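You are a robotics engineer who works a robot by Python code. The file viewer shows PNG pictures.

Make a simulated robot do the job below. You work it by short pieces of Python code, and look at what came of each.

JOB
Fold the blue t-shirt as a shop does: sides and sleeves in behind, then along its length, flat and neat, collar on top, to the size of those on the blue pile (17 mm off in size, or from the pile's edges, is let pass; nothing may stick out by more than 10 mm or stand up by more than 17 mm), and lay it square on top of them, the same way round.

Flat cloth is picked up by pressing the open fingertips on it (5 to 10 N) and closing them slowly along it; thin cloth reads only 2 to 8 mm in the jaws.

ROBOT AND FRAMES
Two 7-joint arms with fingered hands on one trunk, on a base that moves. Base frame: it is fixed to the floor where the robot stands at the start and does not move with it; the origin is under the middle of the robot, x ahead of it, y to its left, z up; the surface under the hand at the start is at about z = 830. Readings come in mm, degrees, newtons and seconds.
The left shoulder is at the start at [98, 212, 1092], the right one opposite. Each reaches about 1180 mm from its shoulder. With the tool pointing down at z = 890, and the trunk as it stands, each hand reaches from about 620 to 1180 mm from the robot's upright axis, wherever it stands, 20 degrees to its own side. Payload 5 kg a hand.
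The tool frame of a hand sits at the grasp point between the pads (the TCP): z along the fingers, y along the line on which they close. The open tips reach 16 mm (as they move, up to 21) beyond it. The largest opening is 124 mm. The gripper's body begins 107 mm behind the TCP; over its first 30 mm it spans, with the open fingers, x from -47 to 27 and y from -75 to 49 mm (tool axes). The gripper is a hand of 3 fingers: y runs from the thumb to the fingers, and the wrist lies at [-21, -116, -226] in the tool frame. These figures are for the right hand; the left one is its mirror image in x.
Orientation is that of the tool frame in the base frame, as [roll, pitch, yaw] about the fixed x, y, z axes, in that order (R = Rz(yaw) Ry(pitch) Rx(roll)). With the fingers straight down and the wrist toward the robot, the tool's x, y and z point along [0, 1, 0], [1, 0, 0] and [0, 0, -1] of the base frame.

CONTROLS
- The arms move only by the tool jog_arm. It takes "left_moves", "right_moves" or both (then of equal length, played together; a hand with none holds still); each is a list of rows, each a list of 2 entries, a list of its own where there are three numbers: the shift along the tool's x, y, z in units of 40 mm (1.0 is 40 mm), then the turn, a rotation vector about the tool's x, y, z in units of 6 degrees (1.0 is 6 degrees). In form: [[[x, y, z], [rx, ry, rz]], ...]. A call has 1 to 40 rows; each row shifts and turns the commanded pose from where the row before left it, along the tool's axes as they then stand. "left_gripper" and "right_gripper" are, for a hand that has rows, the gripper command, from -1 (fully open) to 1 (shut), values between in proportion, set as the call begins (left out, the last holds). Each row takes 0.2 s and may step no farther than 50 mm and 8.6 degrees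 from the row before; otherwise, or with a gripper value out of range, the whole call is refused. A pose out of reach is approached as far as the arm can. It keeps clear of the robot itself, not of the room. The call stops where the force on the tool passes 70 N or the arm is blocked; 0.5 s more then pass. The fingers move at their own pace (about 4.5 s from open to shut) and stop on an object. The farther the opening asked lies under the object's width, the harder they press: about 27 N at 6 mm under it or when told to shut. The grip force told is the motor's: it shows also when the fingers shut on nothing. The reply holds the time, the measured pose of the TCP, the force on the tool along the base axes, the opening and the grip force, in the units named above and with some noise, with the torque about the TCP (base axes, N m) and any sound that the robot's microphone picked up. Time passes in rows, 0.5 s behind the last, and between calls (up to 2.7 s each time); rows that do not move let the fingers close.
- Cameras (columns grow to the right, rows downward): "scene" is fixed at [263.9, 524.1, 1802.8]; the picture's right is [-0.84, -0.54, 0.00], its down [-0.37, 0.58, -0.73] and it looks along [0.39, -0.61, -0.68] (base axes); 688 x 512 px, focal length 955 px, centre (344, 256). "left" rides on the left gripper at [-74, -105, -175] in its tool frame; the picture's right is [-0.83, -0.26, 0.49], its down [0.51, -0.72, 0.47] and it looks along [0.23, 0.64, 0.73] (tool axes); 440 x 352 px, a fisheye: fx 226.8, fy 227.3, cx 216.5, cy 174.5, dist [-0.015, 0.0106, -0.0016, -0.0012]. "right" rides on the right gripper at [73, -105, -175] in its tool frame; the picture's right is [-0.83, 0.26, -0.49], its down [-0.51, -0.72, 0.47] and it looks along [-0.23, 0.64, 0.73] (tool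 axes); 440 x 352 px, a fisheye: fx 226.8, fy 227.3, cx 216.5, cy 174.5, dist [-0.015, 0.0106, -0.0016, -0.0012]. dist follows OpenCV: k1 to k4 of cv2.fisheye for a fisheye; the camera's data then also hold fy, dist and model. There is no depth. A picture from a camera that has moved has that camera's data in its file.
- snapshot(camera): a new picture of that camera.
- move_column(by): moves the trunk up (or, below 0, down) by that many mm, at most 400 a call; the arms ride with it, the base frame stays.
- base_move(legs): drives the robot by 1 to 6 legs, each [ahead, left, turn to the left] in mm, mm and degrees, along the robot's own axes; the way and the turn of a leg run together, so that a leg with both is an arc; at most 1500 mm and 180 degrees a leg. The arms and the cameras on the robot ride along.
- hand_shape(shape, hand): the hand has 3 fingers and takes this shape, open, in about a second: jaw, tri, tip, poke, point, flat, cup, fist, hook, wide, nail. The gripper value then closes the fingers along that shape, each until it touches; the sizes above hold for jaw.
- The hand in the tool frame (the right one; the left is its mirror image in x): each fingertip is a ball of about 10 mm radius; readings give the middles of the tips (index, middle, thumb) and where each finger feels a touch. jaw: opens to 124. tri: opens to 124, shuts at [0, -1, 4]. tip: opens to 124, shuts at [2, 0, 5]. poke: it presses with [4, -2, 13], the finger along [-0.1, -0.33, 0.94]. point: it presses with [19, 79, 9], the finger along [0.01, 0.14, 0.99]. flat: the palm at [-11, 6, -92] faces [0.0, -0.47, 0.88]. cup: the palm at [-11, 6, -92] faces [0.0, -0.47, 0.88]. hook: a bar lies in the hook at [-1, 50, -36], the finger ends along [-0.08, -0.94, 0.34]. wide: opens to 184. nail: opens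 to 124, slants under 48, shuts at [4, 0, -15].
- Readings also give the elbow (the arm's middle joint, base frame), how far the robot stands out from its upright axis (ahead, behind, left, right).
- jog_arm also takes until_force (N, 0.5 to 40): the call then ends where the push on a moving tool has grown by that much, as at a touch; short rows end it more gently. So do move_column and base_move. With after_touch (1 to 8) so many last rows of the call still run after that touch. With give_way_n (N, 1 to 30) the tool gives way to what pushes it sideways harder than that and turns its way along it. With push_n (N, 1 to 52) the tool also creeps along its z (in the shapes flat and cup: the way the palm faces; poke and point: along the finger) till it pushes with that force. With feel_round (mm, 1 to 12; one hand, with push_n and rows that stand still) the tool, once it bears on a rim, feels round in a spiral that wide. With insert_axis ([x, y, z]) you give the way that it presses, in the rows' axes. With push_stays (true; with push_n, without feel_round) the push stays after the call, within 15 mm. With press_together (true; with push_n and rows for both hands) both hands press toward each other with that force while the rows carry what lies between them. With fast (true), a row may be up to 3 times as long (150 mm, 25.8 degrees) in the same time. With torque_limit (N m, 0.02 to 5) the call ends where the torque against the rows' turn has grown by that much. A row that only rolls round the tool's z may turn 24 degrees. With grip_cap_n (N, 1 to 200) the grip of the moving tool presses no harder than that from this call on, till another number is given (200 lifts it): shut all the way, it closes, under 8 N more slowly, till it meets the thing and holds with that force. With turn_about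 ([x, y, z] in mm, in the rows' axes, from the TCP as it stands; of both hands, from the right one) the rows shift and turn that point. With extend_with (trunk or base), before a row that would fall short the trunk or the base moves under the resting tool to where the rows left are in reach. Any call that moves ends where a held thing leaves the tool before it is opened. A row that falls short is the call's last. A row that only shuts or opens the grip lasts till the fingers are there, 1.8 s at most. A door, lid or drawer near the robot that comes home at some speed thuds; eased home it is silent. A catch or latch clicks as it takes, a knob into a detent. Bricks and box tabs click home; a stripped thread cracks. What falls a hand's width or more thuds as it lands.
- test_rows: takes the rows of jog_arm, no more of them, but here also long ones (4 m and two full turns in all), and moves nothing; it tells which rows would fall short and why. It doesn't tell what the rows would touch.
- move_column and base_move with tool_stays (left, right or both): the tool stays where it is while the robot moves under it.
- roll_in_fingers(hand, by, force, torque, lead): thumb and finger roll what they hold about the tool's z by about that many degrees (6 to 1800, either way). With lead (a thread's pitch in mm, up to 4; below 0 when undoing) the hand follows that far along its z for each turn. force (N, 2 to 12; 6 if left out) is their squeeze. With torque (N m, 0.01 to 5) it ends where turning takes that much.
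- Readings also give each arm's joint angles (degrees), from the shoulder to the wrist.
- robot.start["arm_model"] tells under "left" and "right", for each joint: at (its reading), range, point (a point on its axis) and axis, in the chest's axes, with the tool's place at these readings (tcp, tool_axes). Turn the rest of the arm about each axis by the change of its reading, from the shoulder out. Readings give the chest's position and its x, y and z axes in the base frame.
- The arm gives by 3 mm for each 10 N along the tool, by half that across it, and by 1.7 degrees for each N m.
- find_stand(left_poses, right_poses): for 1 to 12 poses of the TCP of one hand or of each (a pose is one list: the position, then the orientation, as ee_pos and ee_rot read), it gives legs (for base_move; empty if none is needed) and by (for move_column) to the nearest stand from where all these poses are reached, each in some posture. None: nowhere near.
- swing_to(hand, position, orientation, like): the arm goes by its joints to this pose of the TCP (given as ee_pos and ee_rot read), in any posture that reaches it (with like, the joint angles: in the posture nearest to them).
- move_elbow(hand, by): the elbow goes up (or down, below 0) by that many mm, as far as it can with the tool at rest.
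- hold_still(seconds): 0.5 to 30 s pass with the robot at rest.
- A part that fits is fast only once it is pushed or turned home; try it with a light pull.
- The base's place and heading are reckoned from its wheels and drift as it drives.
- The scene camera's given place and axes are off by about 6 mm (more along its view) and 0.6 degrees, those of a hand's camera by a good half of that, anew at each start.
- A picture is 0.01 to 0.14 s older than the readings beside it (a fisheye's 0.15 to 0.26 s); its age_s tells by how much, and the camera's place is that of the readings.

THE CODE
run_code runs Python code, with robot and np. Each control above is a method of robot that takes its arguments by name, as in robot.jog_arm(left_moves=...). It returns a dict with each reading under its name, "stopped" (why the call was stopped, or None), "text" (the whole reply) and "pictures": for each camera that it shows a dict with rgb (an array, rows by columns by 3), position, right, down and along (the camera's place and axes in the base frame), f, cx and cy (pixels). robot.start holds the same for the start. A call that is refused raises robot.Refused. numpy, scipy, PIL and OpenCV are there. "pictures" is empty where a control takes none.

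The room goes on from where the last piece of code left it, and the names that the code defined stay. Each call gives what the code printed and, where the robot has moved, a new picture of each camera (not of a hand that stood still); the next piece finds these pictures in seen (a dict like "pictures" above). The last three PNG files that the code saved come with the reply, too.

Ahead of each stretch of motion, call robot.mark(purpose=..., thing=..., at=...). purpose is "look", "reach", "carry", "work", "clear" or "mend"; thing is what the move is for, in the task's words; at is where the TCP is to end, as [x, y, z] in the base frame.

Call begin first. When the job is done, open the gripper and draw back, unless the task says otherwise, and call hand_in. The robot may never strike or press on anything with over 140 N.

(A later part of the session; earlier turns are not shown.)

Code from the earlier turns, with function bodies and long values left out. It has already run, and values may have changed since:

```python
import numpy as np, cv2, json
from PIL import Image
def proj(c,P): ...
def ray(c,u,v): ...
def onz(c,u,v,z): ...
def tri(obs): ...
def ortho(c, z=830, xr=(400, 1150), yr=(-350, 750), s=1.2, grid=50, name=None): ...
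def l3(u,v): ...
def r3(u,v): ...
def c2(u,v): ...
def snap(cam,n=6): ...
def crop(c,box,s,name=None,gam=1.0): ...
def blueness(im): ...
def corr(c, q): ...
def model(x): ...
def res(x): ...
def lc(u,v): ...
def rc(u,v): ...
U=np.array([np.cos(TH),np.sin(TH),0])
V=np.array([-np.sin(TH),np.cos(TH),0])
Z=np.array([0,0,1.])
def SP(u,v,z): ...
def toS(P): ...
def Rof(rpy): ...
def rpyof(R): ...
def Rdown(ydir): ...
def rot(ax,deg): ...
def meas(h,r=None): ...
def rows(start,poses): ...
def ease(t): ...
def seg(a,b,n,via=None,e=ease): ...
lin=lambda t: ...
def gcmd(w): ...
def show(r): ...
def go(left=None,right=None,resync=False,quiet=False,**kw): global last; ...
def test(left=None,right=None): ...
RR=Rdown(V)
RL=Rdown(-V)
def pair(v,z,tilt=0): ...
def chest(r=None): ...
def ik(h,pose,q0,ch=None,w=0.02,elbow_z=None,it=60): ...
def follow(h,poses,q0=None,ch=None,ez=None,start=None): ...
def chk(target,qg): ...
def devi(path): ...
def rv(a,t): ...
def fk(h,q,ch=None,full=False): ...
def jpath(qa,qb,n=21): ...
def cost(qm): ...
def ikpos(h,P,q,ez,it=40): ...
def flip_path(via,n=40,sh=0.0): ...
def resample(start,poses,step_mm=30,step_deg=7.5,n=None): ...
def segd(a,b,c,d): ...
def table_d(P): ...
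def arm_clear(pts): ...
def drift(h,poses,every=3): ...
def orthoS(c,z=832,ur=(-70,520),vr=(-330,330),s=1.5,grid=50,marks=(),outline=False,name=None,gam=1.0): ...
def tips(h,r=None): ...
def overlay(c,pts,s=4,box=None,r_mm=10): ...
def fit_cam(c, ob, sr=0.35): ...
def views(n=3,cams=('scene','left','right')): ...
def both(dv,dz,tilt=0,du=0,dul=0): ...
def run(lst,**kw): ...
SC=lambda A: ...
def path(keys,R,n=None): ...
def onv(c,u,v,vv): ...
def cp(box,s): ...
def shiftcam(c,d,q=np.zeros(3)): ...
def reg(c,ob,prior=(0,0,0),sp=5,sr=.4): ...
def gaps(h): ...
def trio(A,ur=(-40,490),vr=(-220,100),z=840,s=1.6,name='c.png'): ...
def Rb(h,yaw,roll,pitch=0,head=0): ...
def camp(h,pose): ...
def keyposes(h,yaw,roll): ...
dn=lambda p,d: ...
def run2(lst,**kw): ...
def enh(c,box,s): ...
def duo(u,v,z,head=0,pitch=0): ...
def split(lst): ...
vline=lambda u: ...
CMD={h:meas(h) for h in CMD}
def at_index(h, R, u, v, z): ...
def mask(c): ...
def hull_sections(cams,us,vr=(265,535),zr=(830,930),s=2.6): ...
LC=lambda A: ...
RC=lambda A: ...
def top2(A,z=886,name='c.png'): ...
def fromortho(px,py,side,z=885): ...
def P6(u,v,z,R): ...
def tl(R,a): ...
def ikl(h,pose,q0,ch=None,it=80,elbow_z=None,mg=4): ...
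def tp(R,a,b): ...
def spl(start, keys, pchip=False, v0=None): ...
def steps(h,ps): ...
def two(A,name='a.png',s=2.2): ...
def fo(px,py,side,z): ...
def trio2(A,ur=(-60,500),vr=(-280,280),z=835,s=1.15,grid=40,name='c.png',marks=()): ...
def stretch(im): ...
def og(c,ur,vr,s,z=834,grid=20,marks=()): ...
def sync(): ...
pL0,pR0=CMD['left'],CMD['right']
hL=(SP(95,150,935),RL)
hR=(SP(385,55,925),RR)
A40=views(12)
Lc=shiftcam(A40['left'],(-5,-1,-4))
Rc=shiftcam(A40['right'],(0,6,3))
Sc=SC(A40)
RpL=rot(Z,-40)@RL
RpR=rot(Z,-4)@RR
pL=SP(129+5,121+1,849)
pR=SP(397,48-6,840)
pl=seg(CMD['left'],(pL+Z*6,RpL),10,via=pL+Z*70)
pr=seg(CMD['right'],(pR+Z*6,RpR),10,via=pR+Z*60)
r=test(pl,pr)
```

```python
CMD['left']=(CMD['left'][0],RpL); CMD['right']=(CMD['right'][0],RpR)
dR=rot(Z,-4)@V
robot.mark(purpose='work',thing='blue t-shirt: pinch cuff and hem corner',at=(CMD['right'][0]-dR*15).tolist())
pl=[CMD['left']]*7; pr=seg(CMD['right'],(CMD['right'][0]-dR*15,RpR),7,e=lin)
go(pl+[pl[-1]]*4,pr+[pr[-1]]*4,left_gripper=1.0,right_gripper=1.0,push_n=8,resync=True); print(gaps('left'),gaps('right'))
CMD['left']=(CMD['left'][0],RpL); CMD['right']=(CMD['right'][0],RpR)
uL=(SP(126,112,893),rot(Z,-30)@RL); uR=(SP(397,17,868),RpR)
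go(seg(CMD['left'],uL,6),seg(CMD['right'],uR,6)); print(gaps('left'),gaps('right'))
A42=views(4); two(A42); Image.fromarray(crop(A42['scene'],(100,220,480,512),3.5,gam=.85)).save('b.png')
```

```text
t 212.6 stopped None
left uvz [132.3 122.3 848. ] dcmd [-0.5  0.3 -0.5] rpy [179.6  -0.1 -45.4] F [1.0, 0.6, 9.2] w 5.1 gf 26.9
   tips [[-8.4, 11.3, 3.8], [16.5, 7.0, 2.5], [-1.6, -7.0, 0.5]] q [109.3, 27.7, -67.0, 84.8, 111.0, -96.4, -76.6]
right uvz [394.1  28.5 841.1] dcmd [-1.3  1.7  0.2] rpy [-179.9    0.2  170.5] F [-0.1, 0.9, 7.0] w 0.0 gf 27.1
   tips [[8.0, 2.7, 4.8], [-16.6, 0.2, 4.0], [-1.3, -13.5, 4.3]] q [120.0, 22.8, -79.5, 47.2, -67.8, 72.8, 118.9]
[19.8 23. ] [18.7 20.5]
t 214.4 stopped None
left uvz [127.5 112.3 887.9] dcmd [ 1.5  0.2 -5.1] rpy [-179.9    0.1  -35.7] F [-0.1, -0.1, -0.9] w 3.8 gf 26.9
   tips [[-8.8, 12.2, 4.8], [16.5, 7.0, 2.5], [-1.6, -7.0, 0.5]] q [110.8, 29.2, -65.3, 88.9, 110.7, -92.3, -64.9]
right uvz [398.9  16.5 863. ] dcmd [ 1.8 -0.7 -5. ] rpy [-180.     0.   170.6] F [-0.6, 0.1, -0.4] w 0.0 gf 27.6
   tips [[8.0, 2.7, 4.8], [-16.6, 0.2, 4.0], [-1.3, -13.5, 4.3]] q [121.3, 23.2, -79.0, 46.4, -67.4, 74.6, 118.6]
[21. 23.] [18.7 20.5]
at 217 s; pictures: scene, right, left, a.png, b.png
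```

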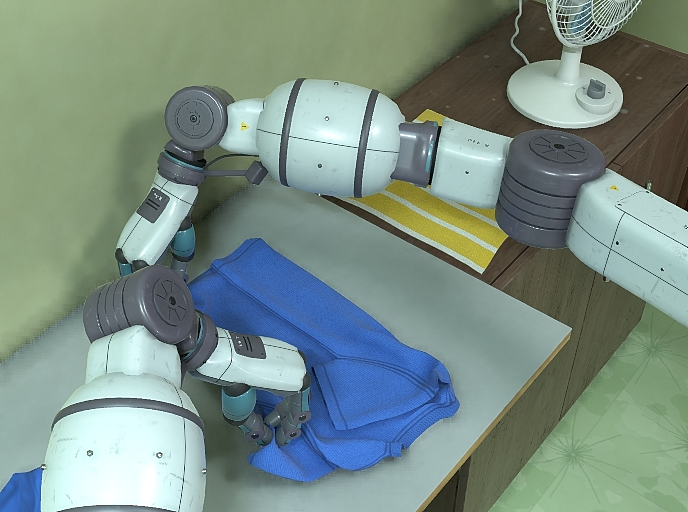

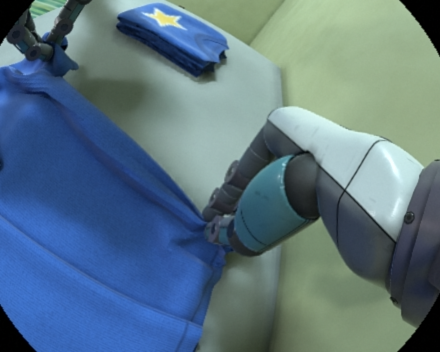

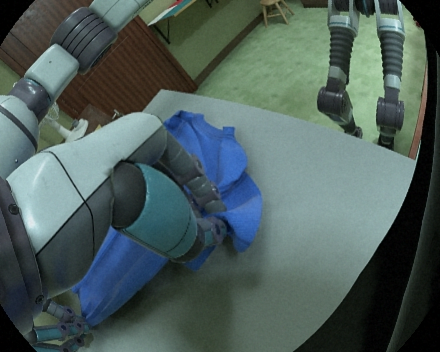

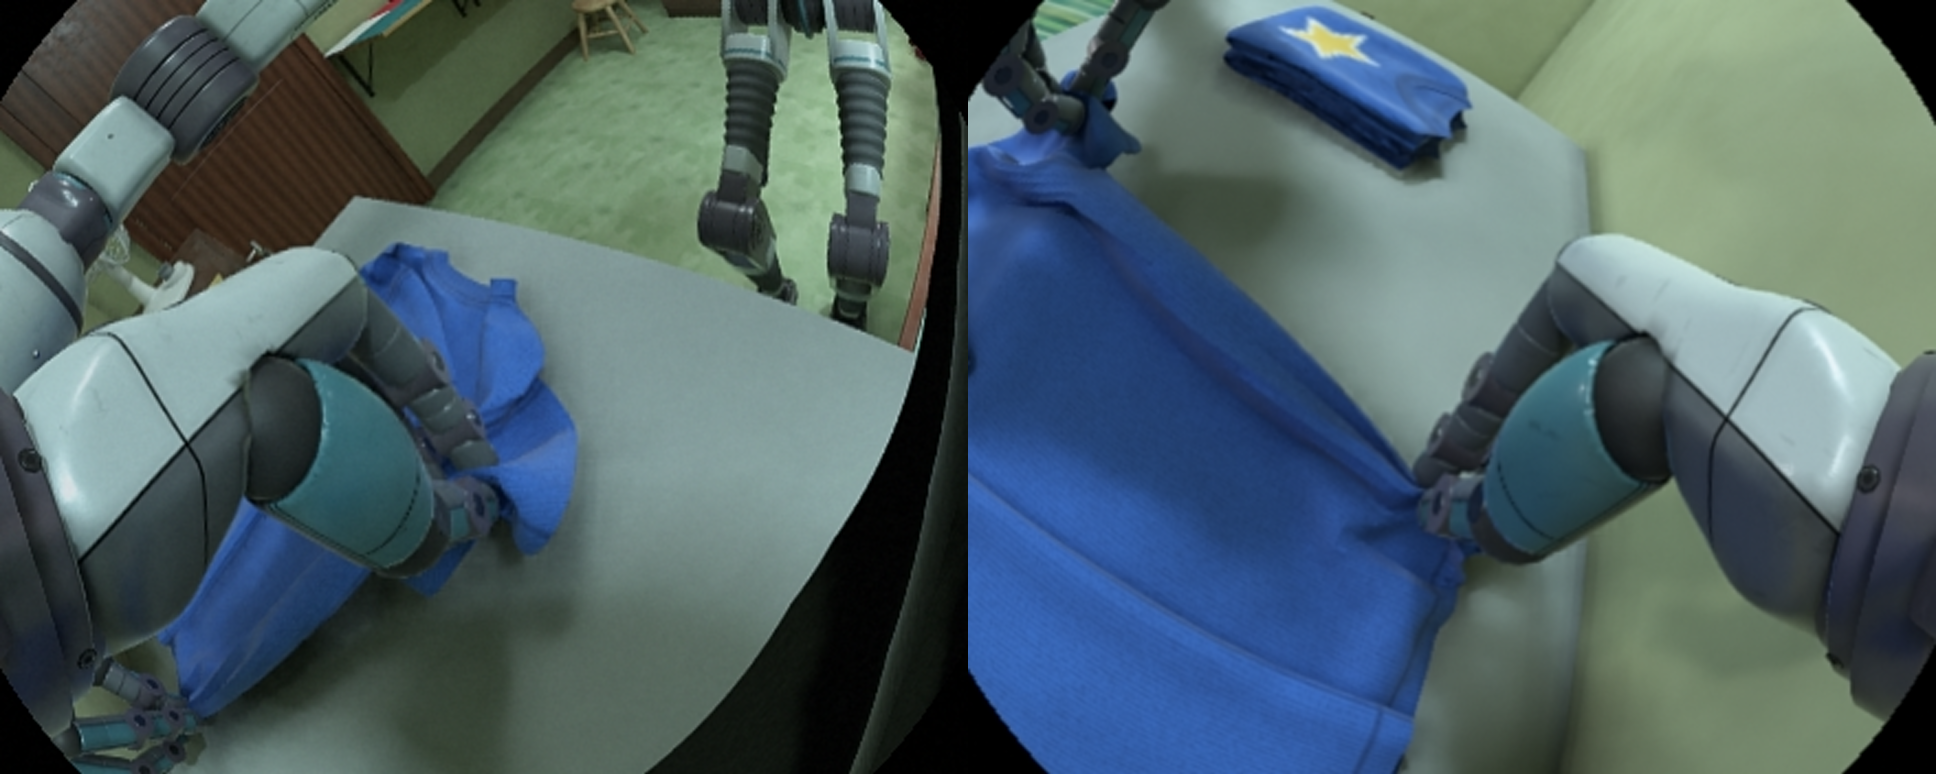

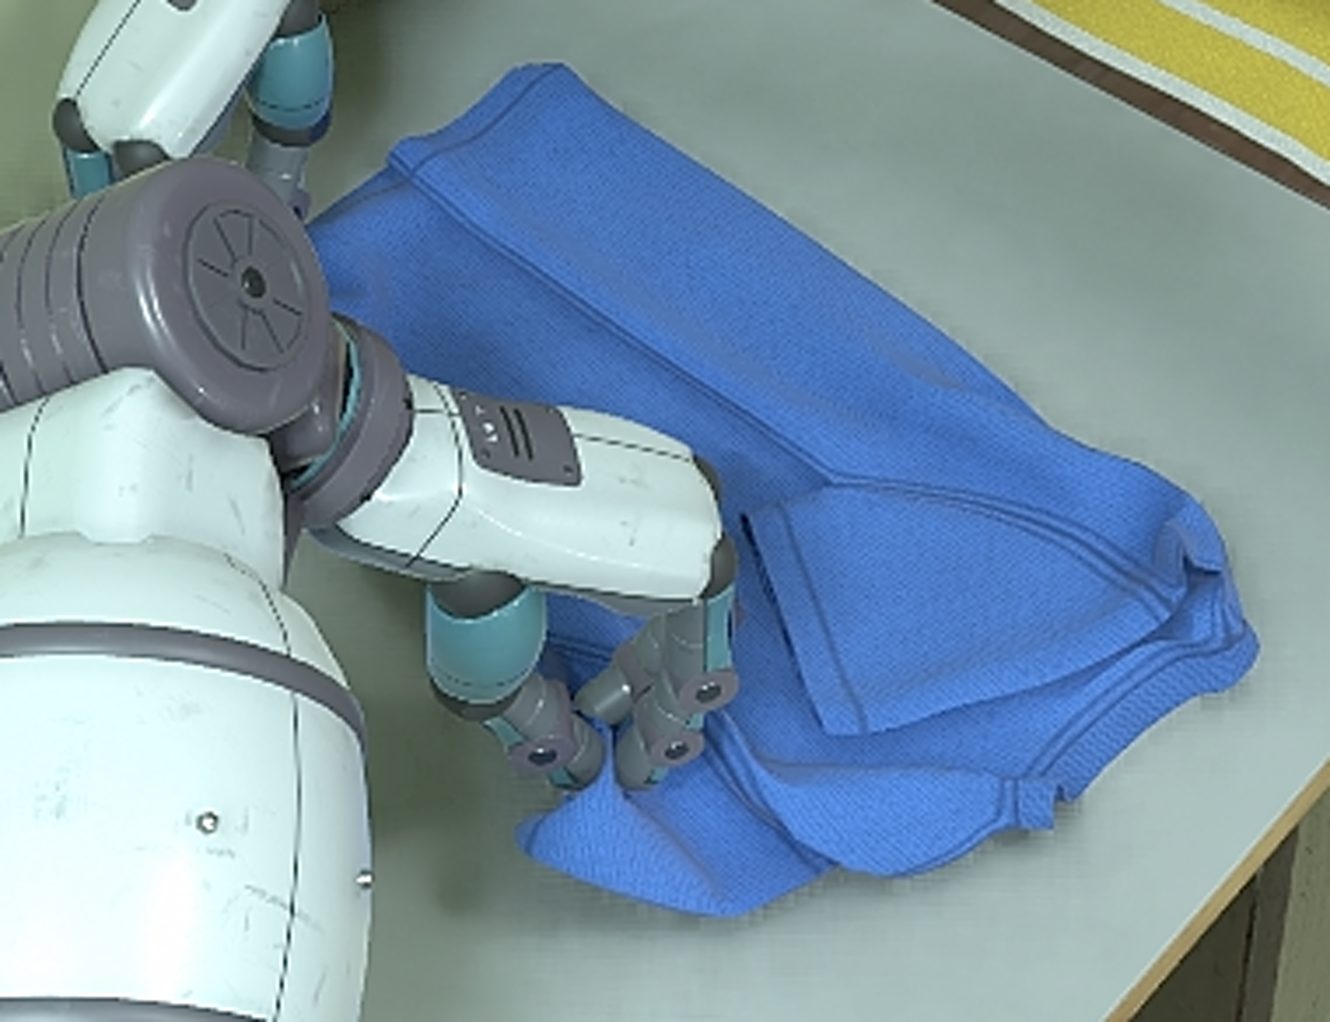

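```python
A42=views(10)
Lc=shiftcam(A42['left'],(-5,-1,-4)); Rc=shiftcam(A42['right'],(0,6,3)); Sc=SC(A42)
Image.fromarray(np.hstack([og(Sc,(-20,450),(-180,190),2.1,z=842),og(Rc,(-20,450),(-180,190),2.1,z=842)])).save('b.png')
```

```text
at 228 s; pictures: b.png
```

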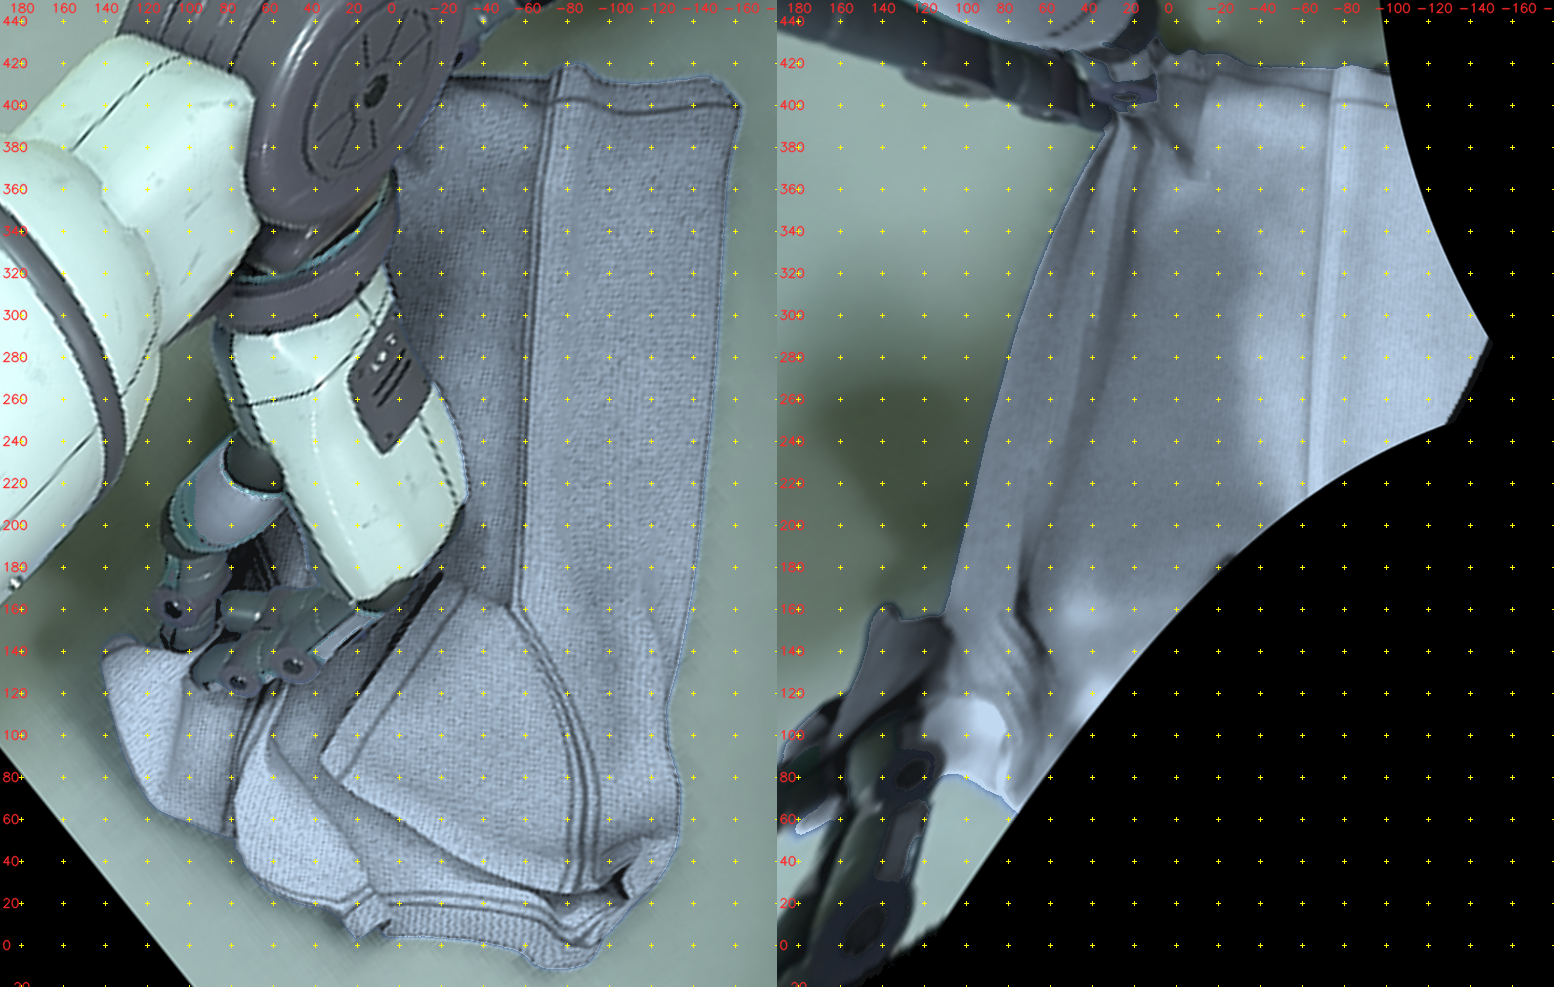

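```python
sync()
def RLt(yaw,a): 
    R0=rot(Z,yaw)@RL; return rot(rot(Z,yaw)@U,a)@R0
def RRt(yaw,a,b=0): return rot(Z,yaw)@tp(RR,a,b)
fL=(SP(116,-60,868),RLt(22,25)); fR=(SP(393,-35,853),RRt(-6,35))
pl=spl(CMD['left'],[(6,(SP(124,78,935),RLt(-14,4))),(11,(SP(119,15,935),RLt(5,12))),(15,(SP(116,-38,898),RLt(17,20))),(20,fL)])
pr=spl(CMD['right'],[(6,(SP(398,9,871),RRt(-5,8))),(11,(SP(396,-10,870),RRt(-5,20))),(15,(SP(394,-27,862),RRt(-6,30))),(20,fR)])
print(steps('left',pl),steps('right',pr),[round(np.linalg.norm(a[0]-b[0])) for a,b in zip(pl,pr)]); drift('left',pl,5); drift('right',pr,5)
r=test(pl,pr)
if r['text'].startswith('every row'):
    robot.mark(purpose='work',thing='blue t-shirt: fold the second side and sleeve in',at=fL[0].tolist())
    go(pl,pr); print(gaps('left'),gaps('right'))
    A43=views(5); two(A43); trio2(A43,ur=(-30,450),vr=(-190,130),s=1.9,z=840,grid=20)
```

```text
(17.0, 4.2) (4.9, 2.7) [289, 289, 289, 289, 289, 290, 290, 289, 288, 287, 286, 284, 283, 281, 281, 280, 279, 279, 279, 279]
left 0 [111.  29. -65.  89. 111. -92. -64.] err 0 elbow [520. 417. 997.] clear 174
left 5 [115.  29. -66.  94. 105. -86. -44.] err 0 elbow [ 528.  414. 1028.] clear 202
left 10 [120.  24. -72.  97.  94. -82. -18.] err 0 elbow [ 549.  371. 1060.] clear 230
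left 15 [122.  14. -80.  93.  86. -84.   1.] err 0 elbow [ 569.  297. 1069.] clear 239
left 19 [122.  12. -82.  90.  85. -85.   4.] err 0 elbow [ 572.  274. 1067.] clear 237
right 0 [121.  23. -79.  46. -67.  75. 118.] err 0 elbow [ 550. -368. 1065.] clear 235
right 5 [119.  27. -75.  49. -63.  72. 117.] err 0 elbow [ 539. -395. 1049.] clear 219
right 10 [113.  30. -68.  51. -56.  70. 110.] err 0 elbow [ 520. -425. 1015.] clear 187
right 15 [107.  33. -61.  51. -48.  68. 103.] err 0 elbow [ 499. -446.  976.] clear 150
right 19 [105.  33. -59.  50. -46.  69. 101.] err 0 elbow [ 495. -447.  964.] clear 137
every row is in reach
left fingertips at the last pose, as now bent (base frame): [[673.0, -173.0, 860.0], [697.0, -163.0, 863.0], [678.0, -156.0, 870.0]]
right fingertips at the last pose, as now bent (base frame): [[951.0, -159.0, 850.0], [975.0, -167.0, 849.0], [957.0, -174.0, 842.0]]
t 234.9 stopped None
left uvz [117.  -60.5 868.5] dcmd [ 0.9 -0.6  0.5] rpy [-155.2    0.2   16.3] F [0.0, 0.2, -0.2] w 1.1 gf 27.2
   tips [[-10.7, 9.9, 5.6], [15.0, 6.9, 3.4], [0.0, -6.8, 1.7]] q [121.7, 11.7, -81.4, 90.1, 85.2, -85.6, 4.1]
right uvz [392.2 -36.2 852.5] dcmd [-0.9 -1.1 -0.5] rpy [145.4   0.  168.1] F [-0.5, 0.9, -0.3] w 0.0 gf 27.1
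   tips [[7.7, 1.5, 5.4], [-16.6, 0.2, 4.0], [-1.3, -13.5, 4.3]] q [105.1, 33.3, -59.3, 50.6, -46.3, 68.5, 101.1]
[20.2 20.4] [17.5 20.5]
at 237 s; pictures: scene, right, left, a.png, c.png
```

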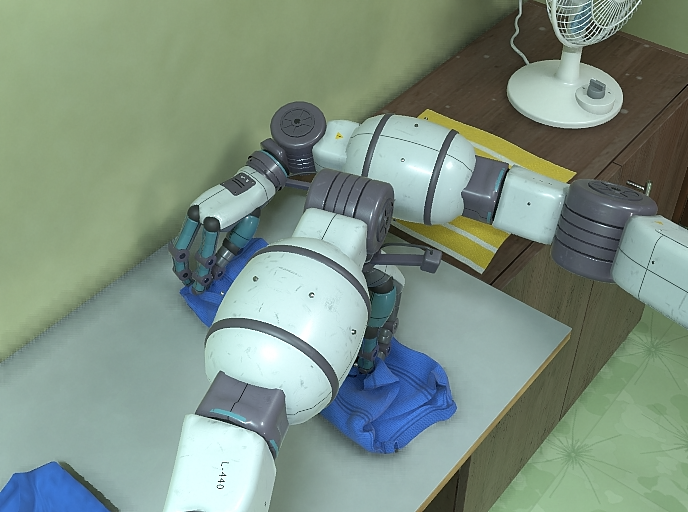

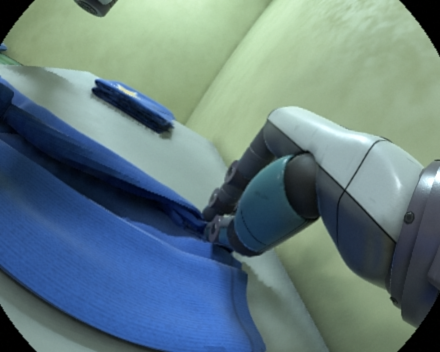

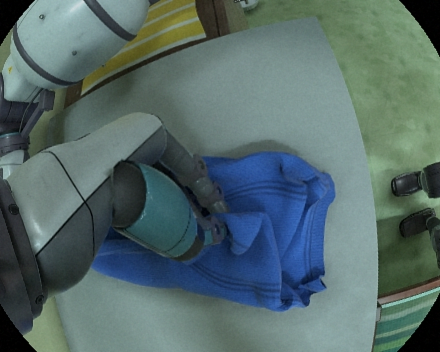

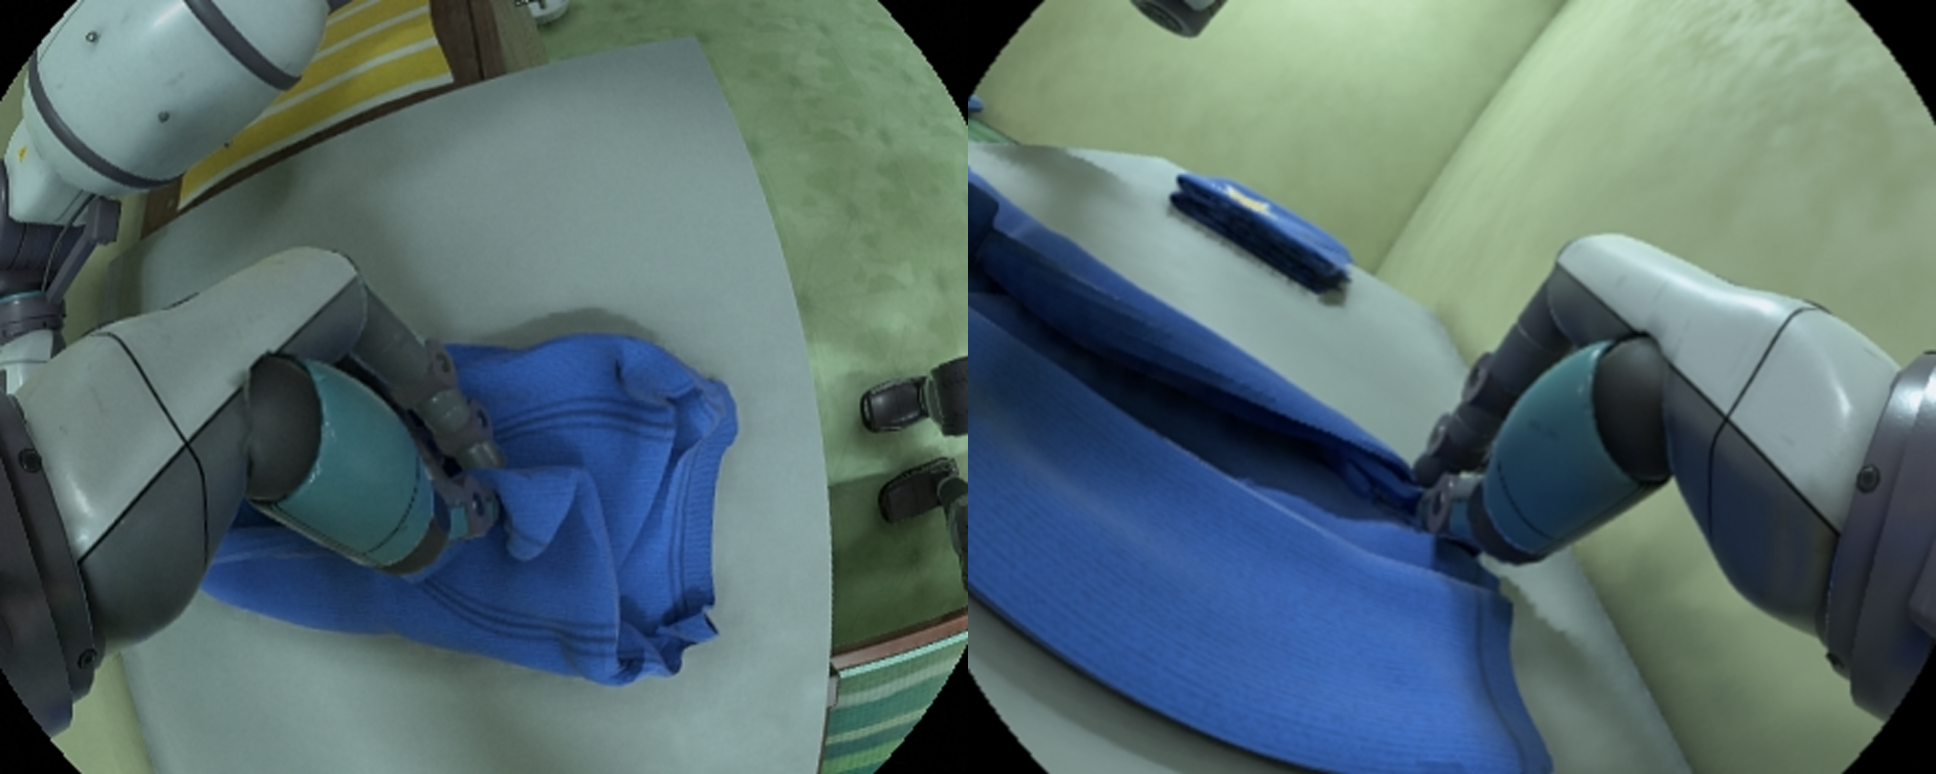

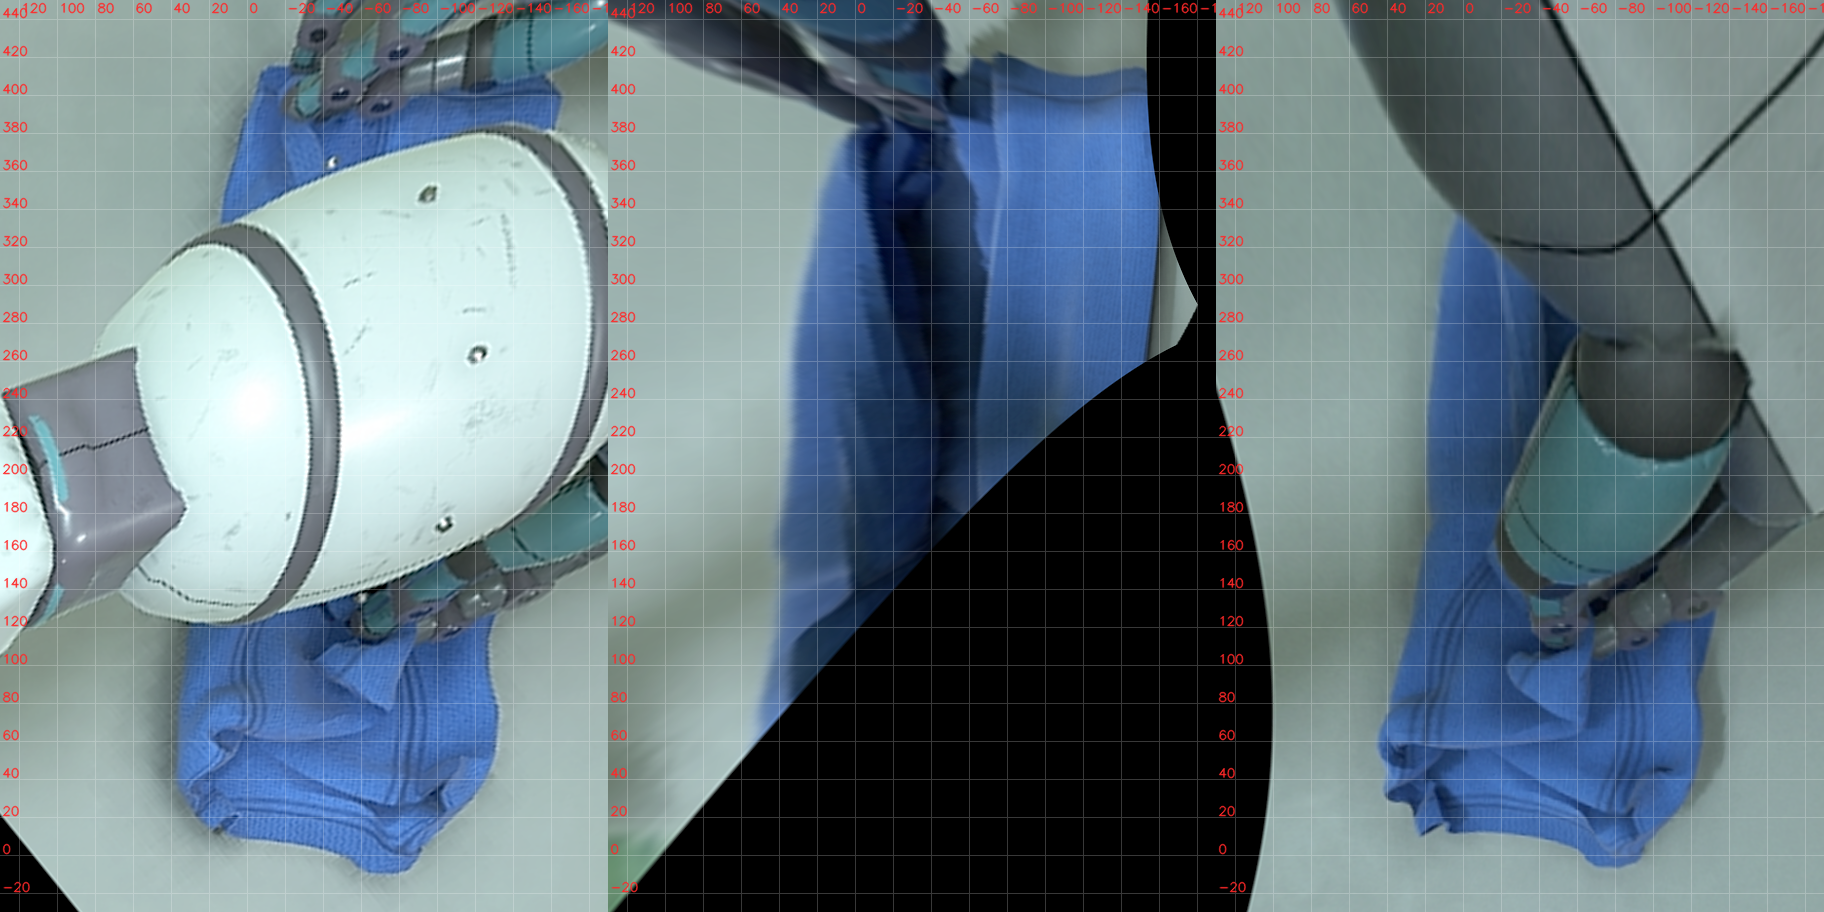

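```python
sync()
pL0,pR0=CMD['left'],CMD['right']
yL=rot(Z,22)@(-V)
robot.mark(purpose='clear',thing='blue t-shirt, second side fold',at=(pL0[0]+yL*14).tolist())
pl=seg(pL0,(pL0[0]+yL*15+Z*1,RLt(22,8)),8,e=lin)
pr=seg(pR0,(pR0[0]-V*14+Z*6,RRt(-6,14)),8,e=lin)
go(pl,pr,left_gripper=gcmd(36),right_gripper=gcmd(36))
A44=views(5); two(A44); trio2(A44,ur=(-30,450),vr=(-190,130),s=1.9,z=840,grid=20)
```

```text
t 239.1 stopped None
left uvz [121.5 -73.3 869.8] dcmd [-1.   1.3  0.3] rpy [-172.2   -0.2   16.7] F [0.2, -0.1, -0.4] w 37.3 gf 0.1
   tips [[-8.1, 28.3, 4.9], [16.0, 27.8, 4.6], [0.4, -29.5, 2.4]] q [116.9, 18.2, -77.1, 98.3, 80.1, -72.1, 5.2]
right uvz [392.5 -50.3 858.2] dcmd [ 0.3 -0.2 -0.3] rpy [165.8   0.2 168.4] F [-0.1, 0.4, -0.4] w 37.3 gf 0.0
   tips [[9.1, 28.8, 4.8], [-14.7, 27.6, 4.7], [-0.2, -29.1, 2.6]] q [114.6, 33.1, -70.4, 52.3, -59.4, 71.1, 112.3]
at 239 s; pictures: scene, right, left, a.png, c.png
```

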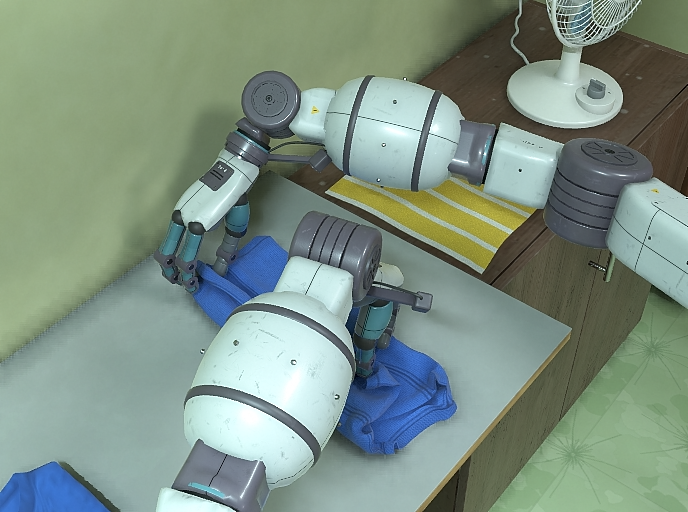

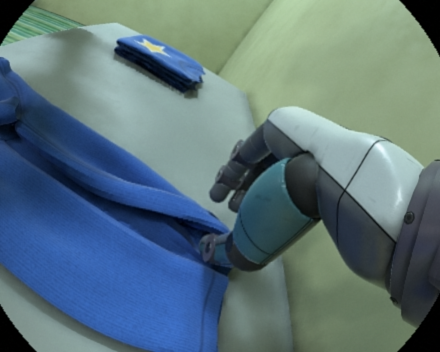

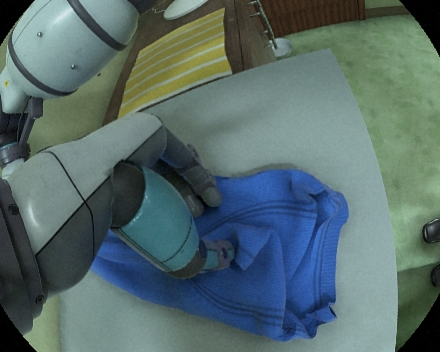

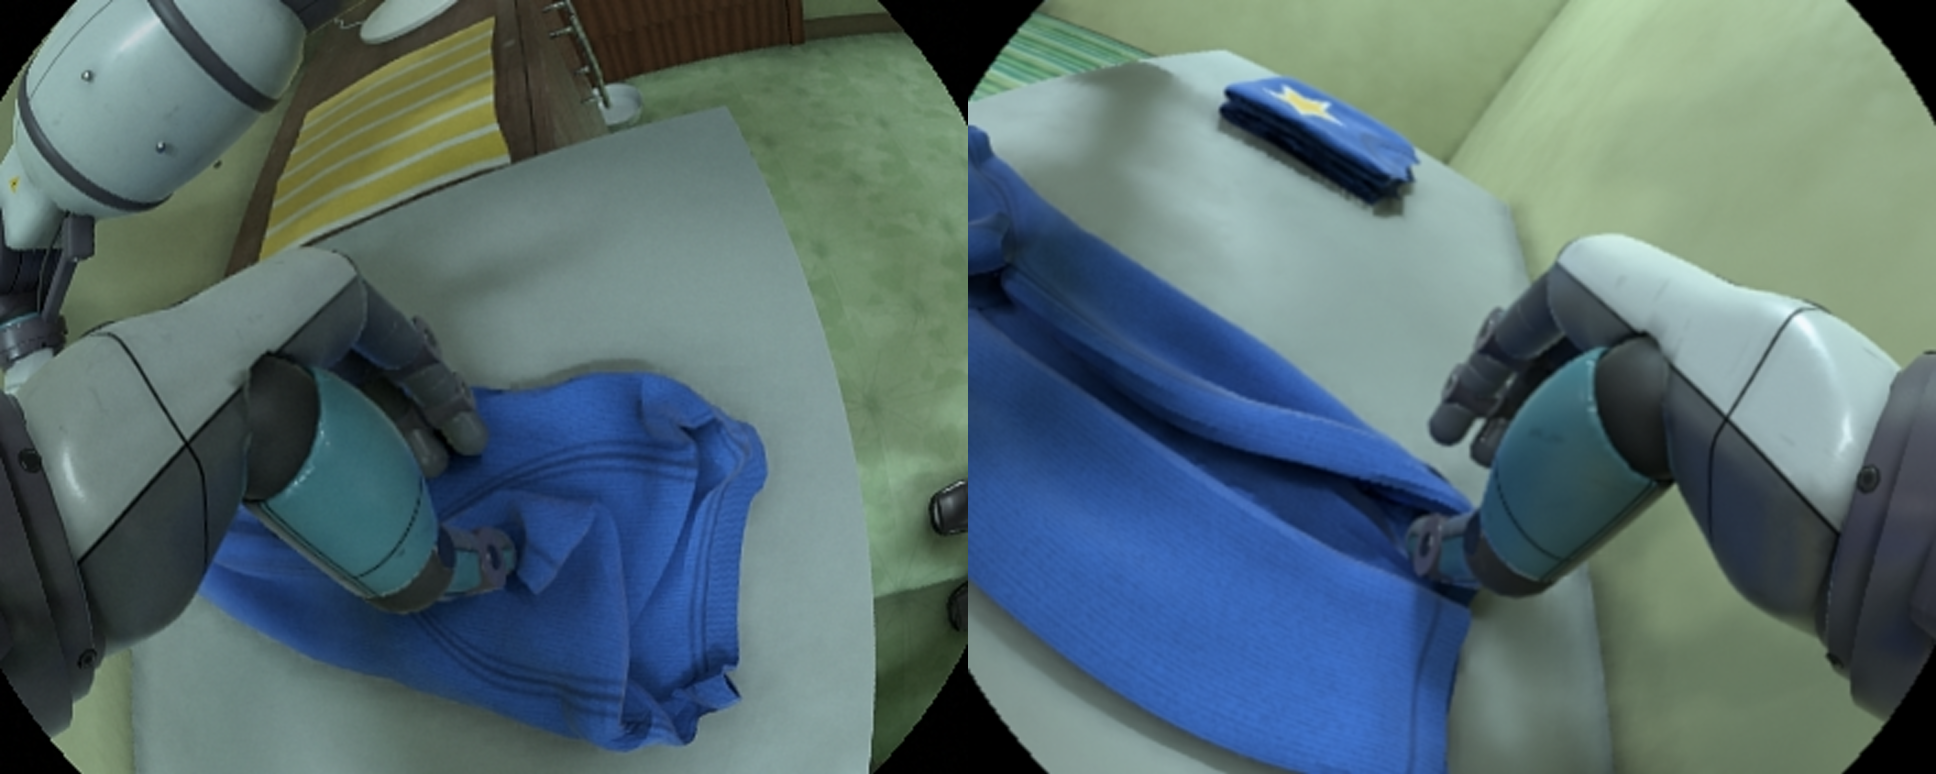

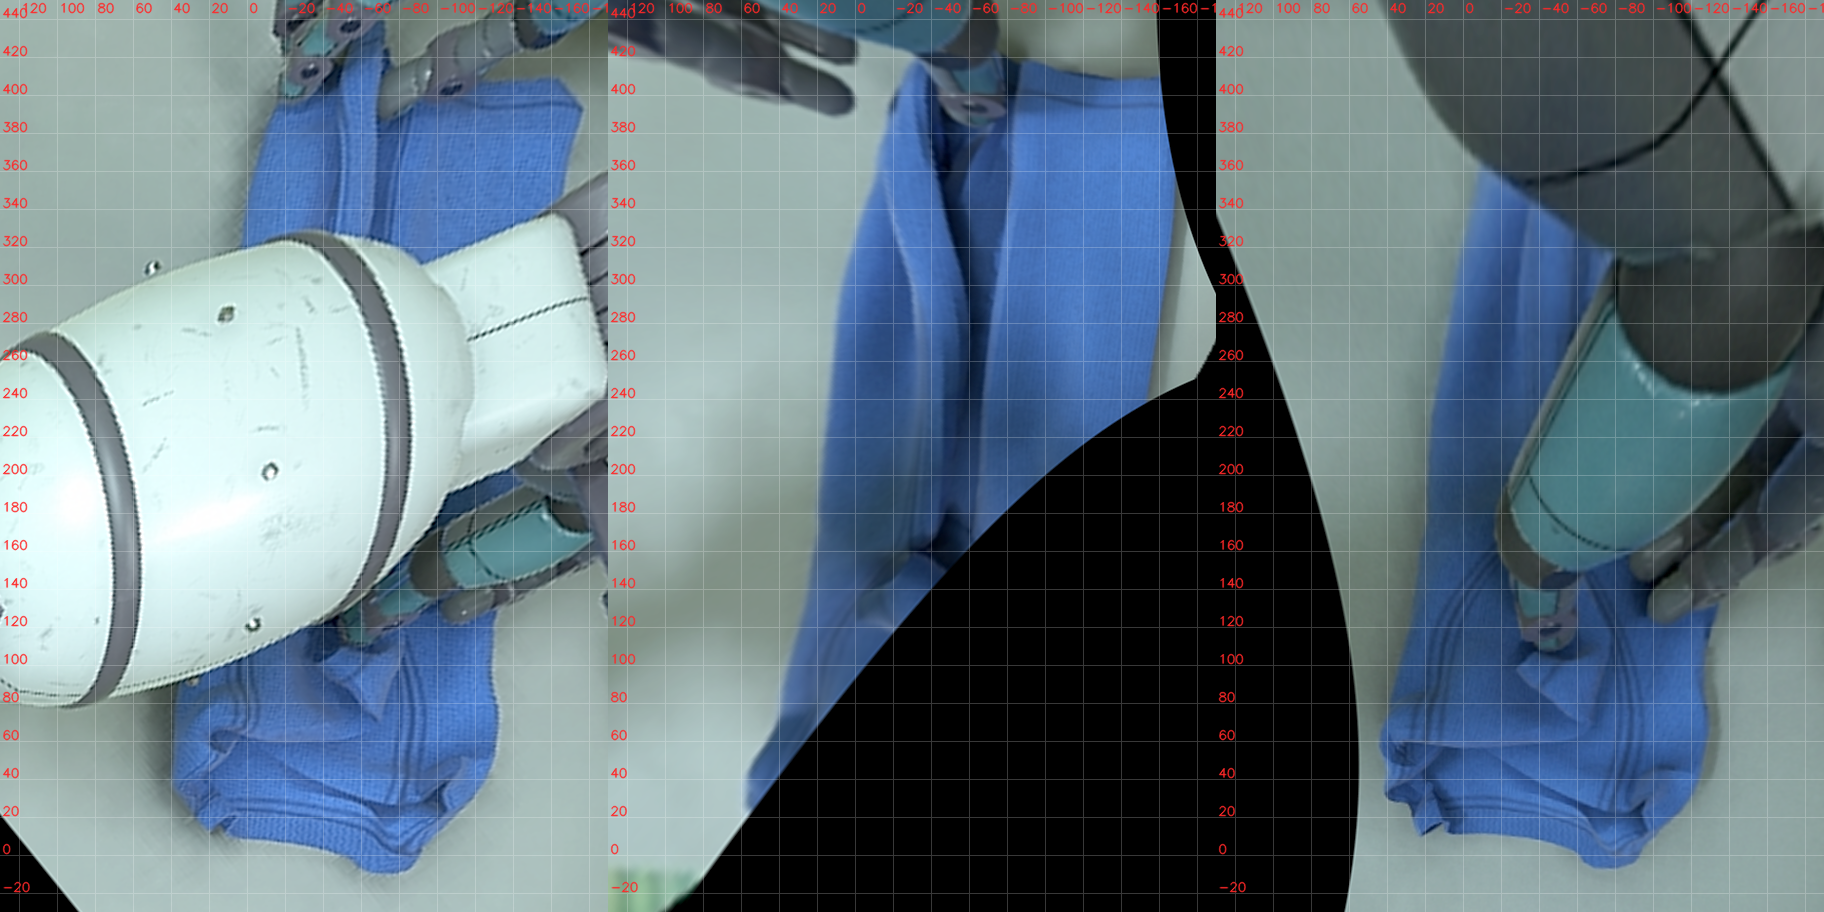

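```python
sync()
pL0,pR0=CMD['left'],CMD['right']
robot.mark(purpose='work',thing='blue t-shirt: stroke the cuff flat',at=SP(115,-140,870).tolist())
pl=spl(pL0,[(4,(SP(115,-78,870),RLt(18,-8))),(10,(SP(114,-135,869),RLt(12,-9))),(13,(SP(116,-148,888),RLt(8,-8))),(18,(SP(150,-110,960),RLt(10,-5)))])
pr=spl(pR0,[(4,(SP(392,-56,872),RRt(-6,8))),(10,(SP(385,-75,920),RRt(-6,6))),(18,(SP(350,-150,1010),RRt(-15,8,8)))])
print(steps('left',pl),steps('right',pr),min(toS(p[0])[2] for p in pl)); drift('right',pr,6)
go(pl,pr)
A45=views(5); two(A45); trio2(A45,ur=(-30,450),vr=(-190,130),s=1.9,z=840,grid=20)
```

```text
(23.0, 5.4) (20.3, 2.2) 867.4436392914654
right 0 [115.  33. -71.  52. -60.  71. 113.] err 0 elbow [ 512. -444. 1025.] clear 200
right 6 [120.  31. -75.  51. -64.  77. 117.] err 0 elbow [ 523. -431. 1061.] clear 233
right 12 [123.  41. -74.  63. -65.  73. 124.] err 0 elbow [ 482. -498. 1086.] clear 274
right 17 [125.  49. -73.  73. -68.  69. 131.] err 0 elbow [ 440. -548. 1101.] clear 312
t 243.2 stopped None
left uvz [ 150.6 -110.7  959.6] dcmd [ 0.5 -0.8 -0.4] rpy [175.1   0.1   4.4] F [0.1, 0.5, -0.8] w 37.3 gf 0.0
   tips [[-8.1, 28.3, 4.9], [16.0, 27.8, 4.6], [0.4, -29.5, 2.4]] q [117.8, 16.0, -69.6, 91.5, 91.7, -67.3, -13.1]
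right uvz [ 349.9 -150.6 1009.1] dcmd [-0.1 -0.6 -0.9] rpy [171.9   7.7 158.2] F [-0.7, 0.2, -0.3] w 37.3 gf 0.0
   tips [[9.0, 27.1, 5.0], [-14.7, 27.6, 4.7], [-0.2, -29.1, 2.6]] q [124.8, 48.6, -72.4, 73.2, -68.3, 69.0, 131.0]
at 243 s; pictures: scene, right, left, a.png, c.png
```

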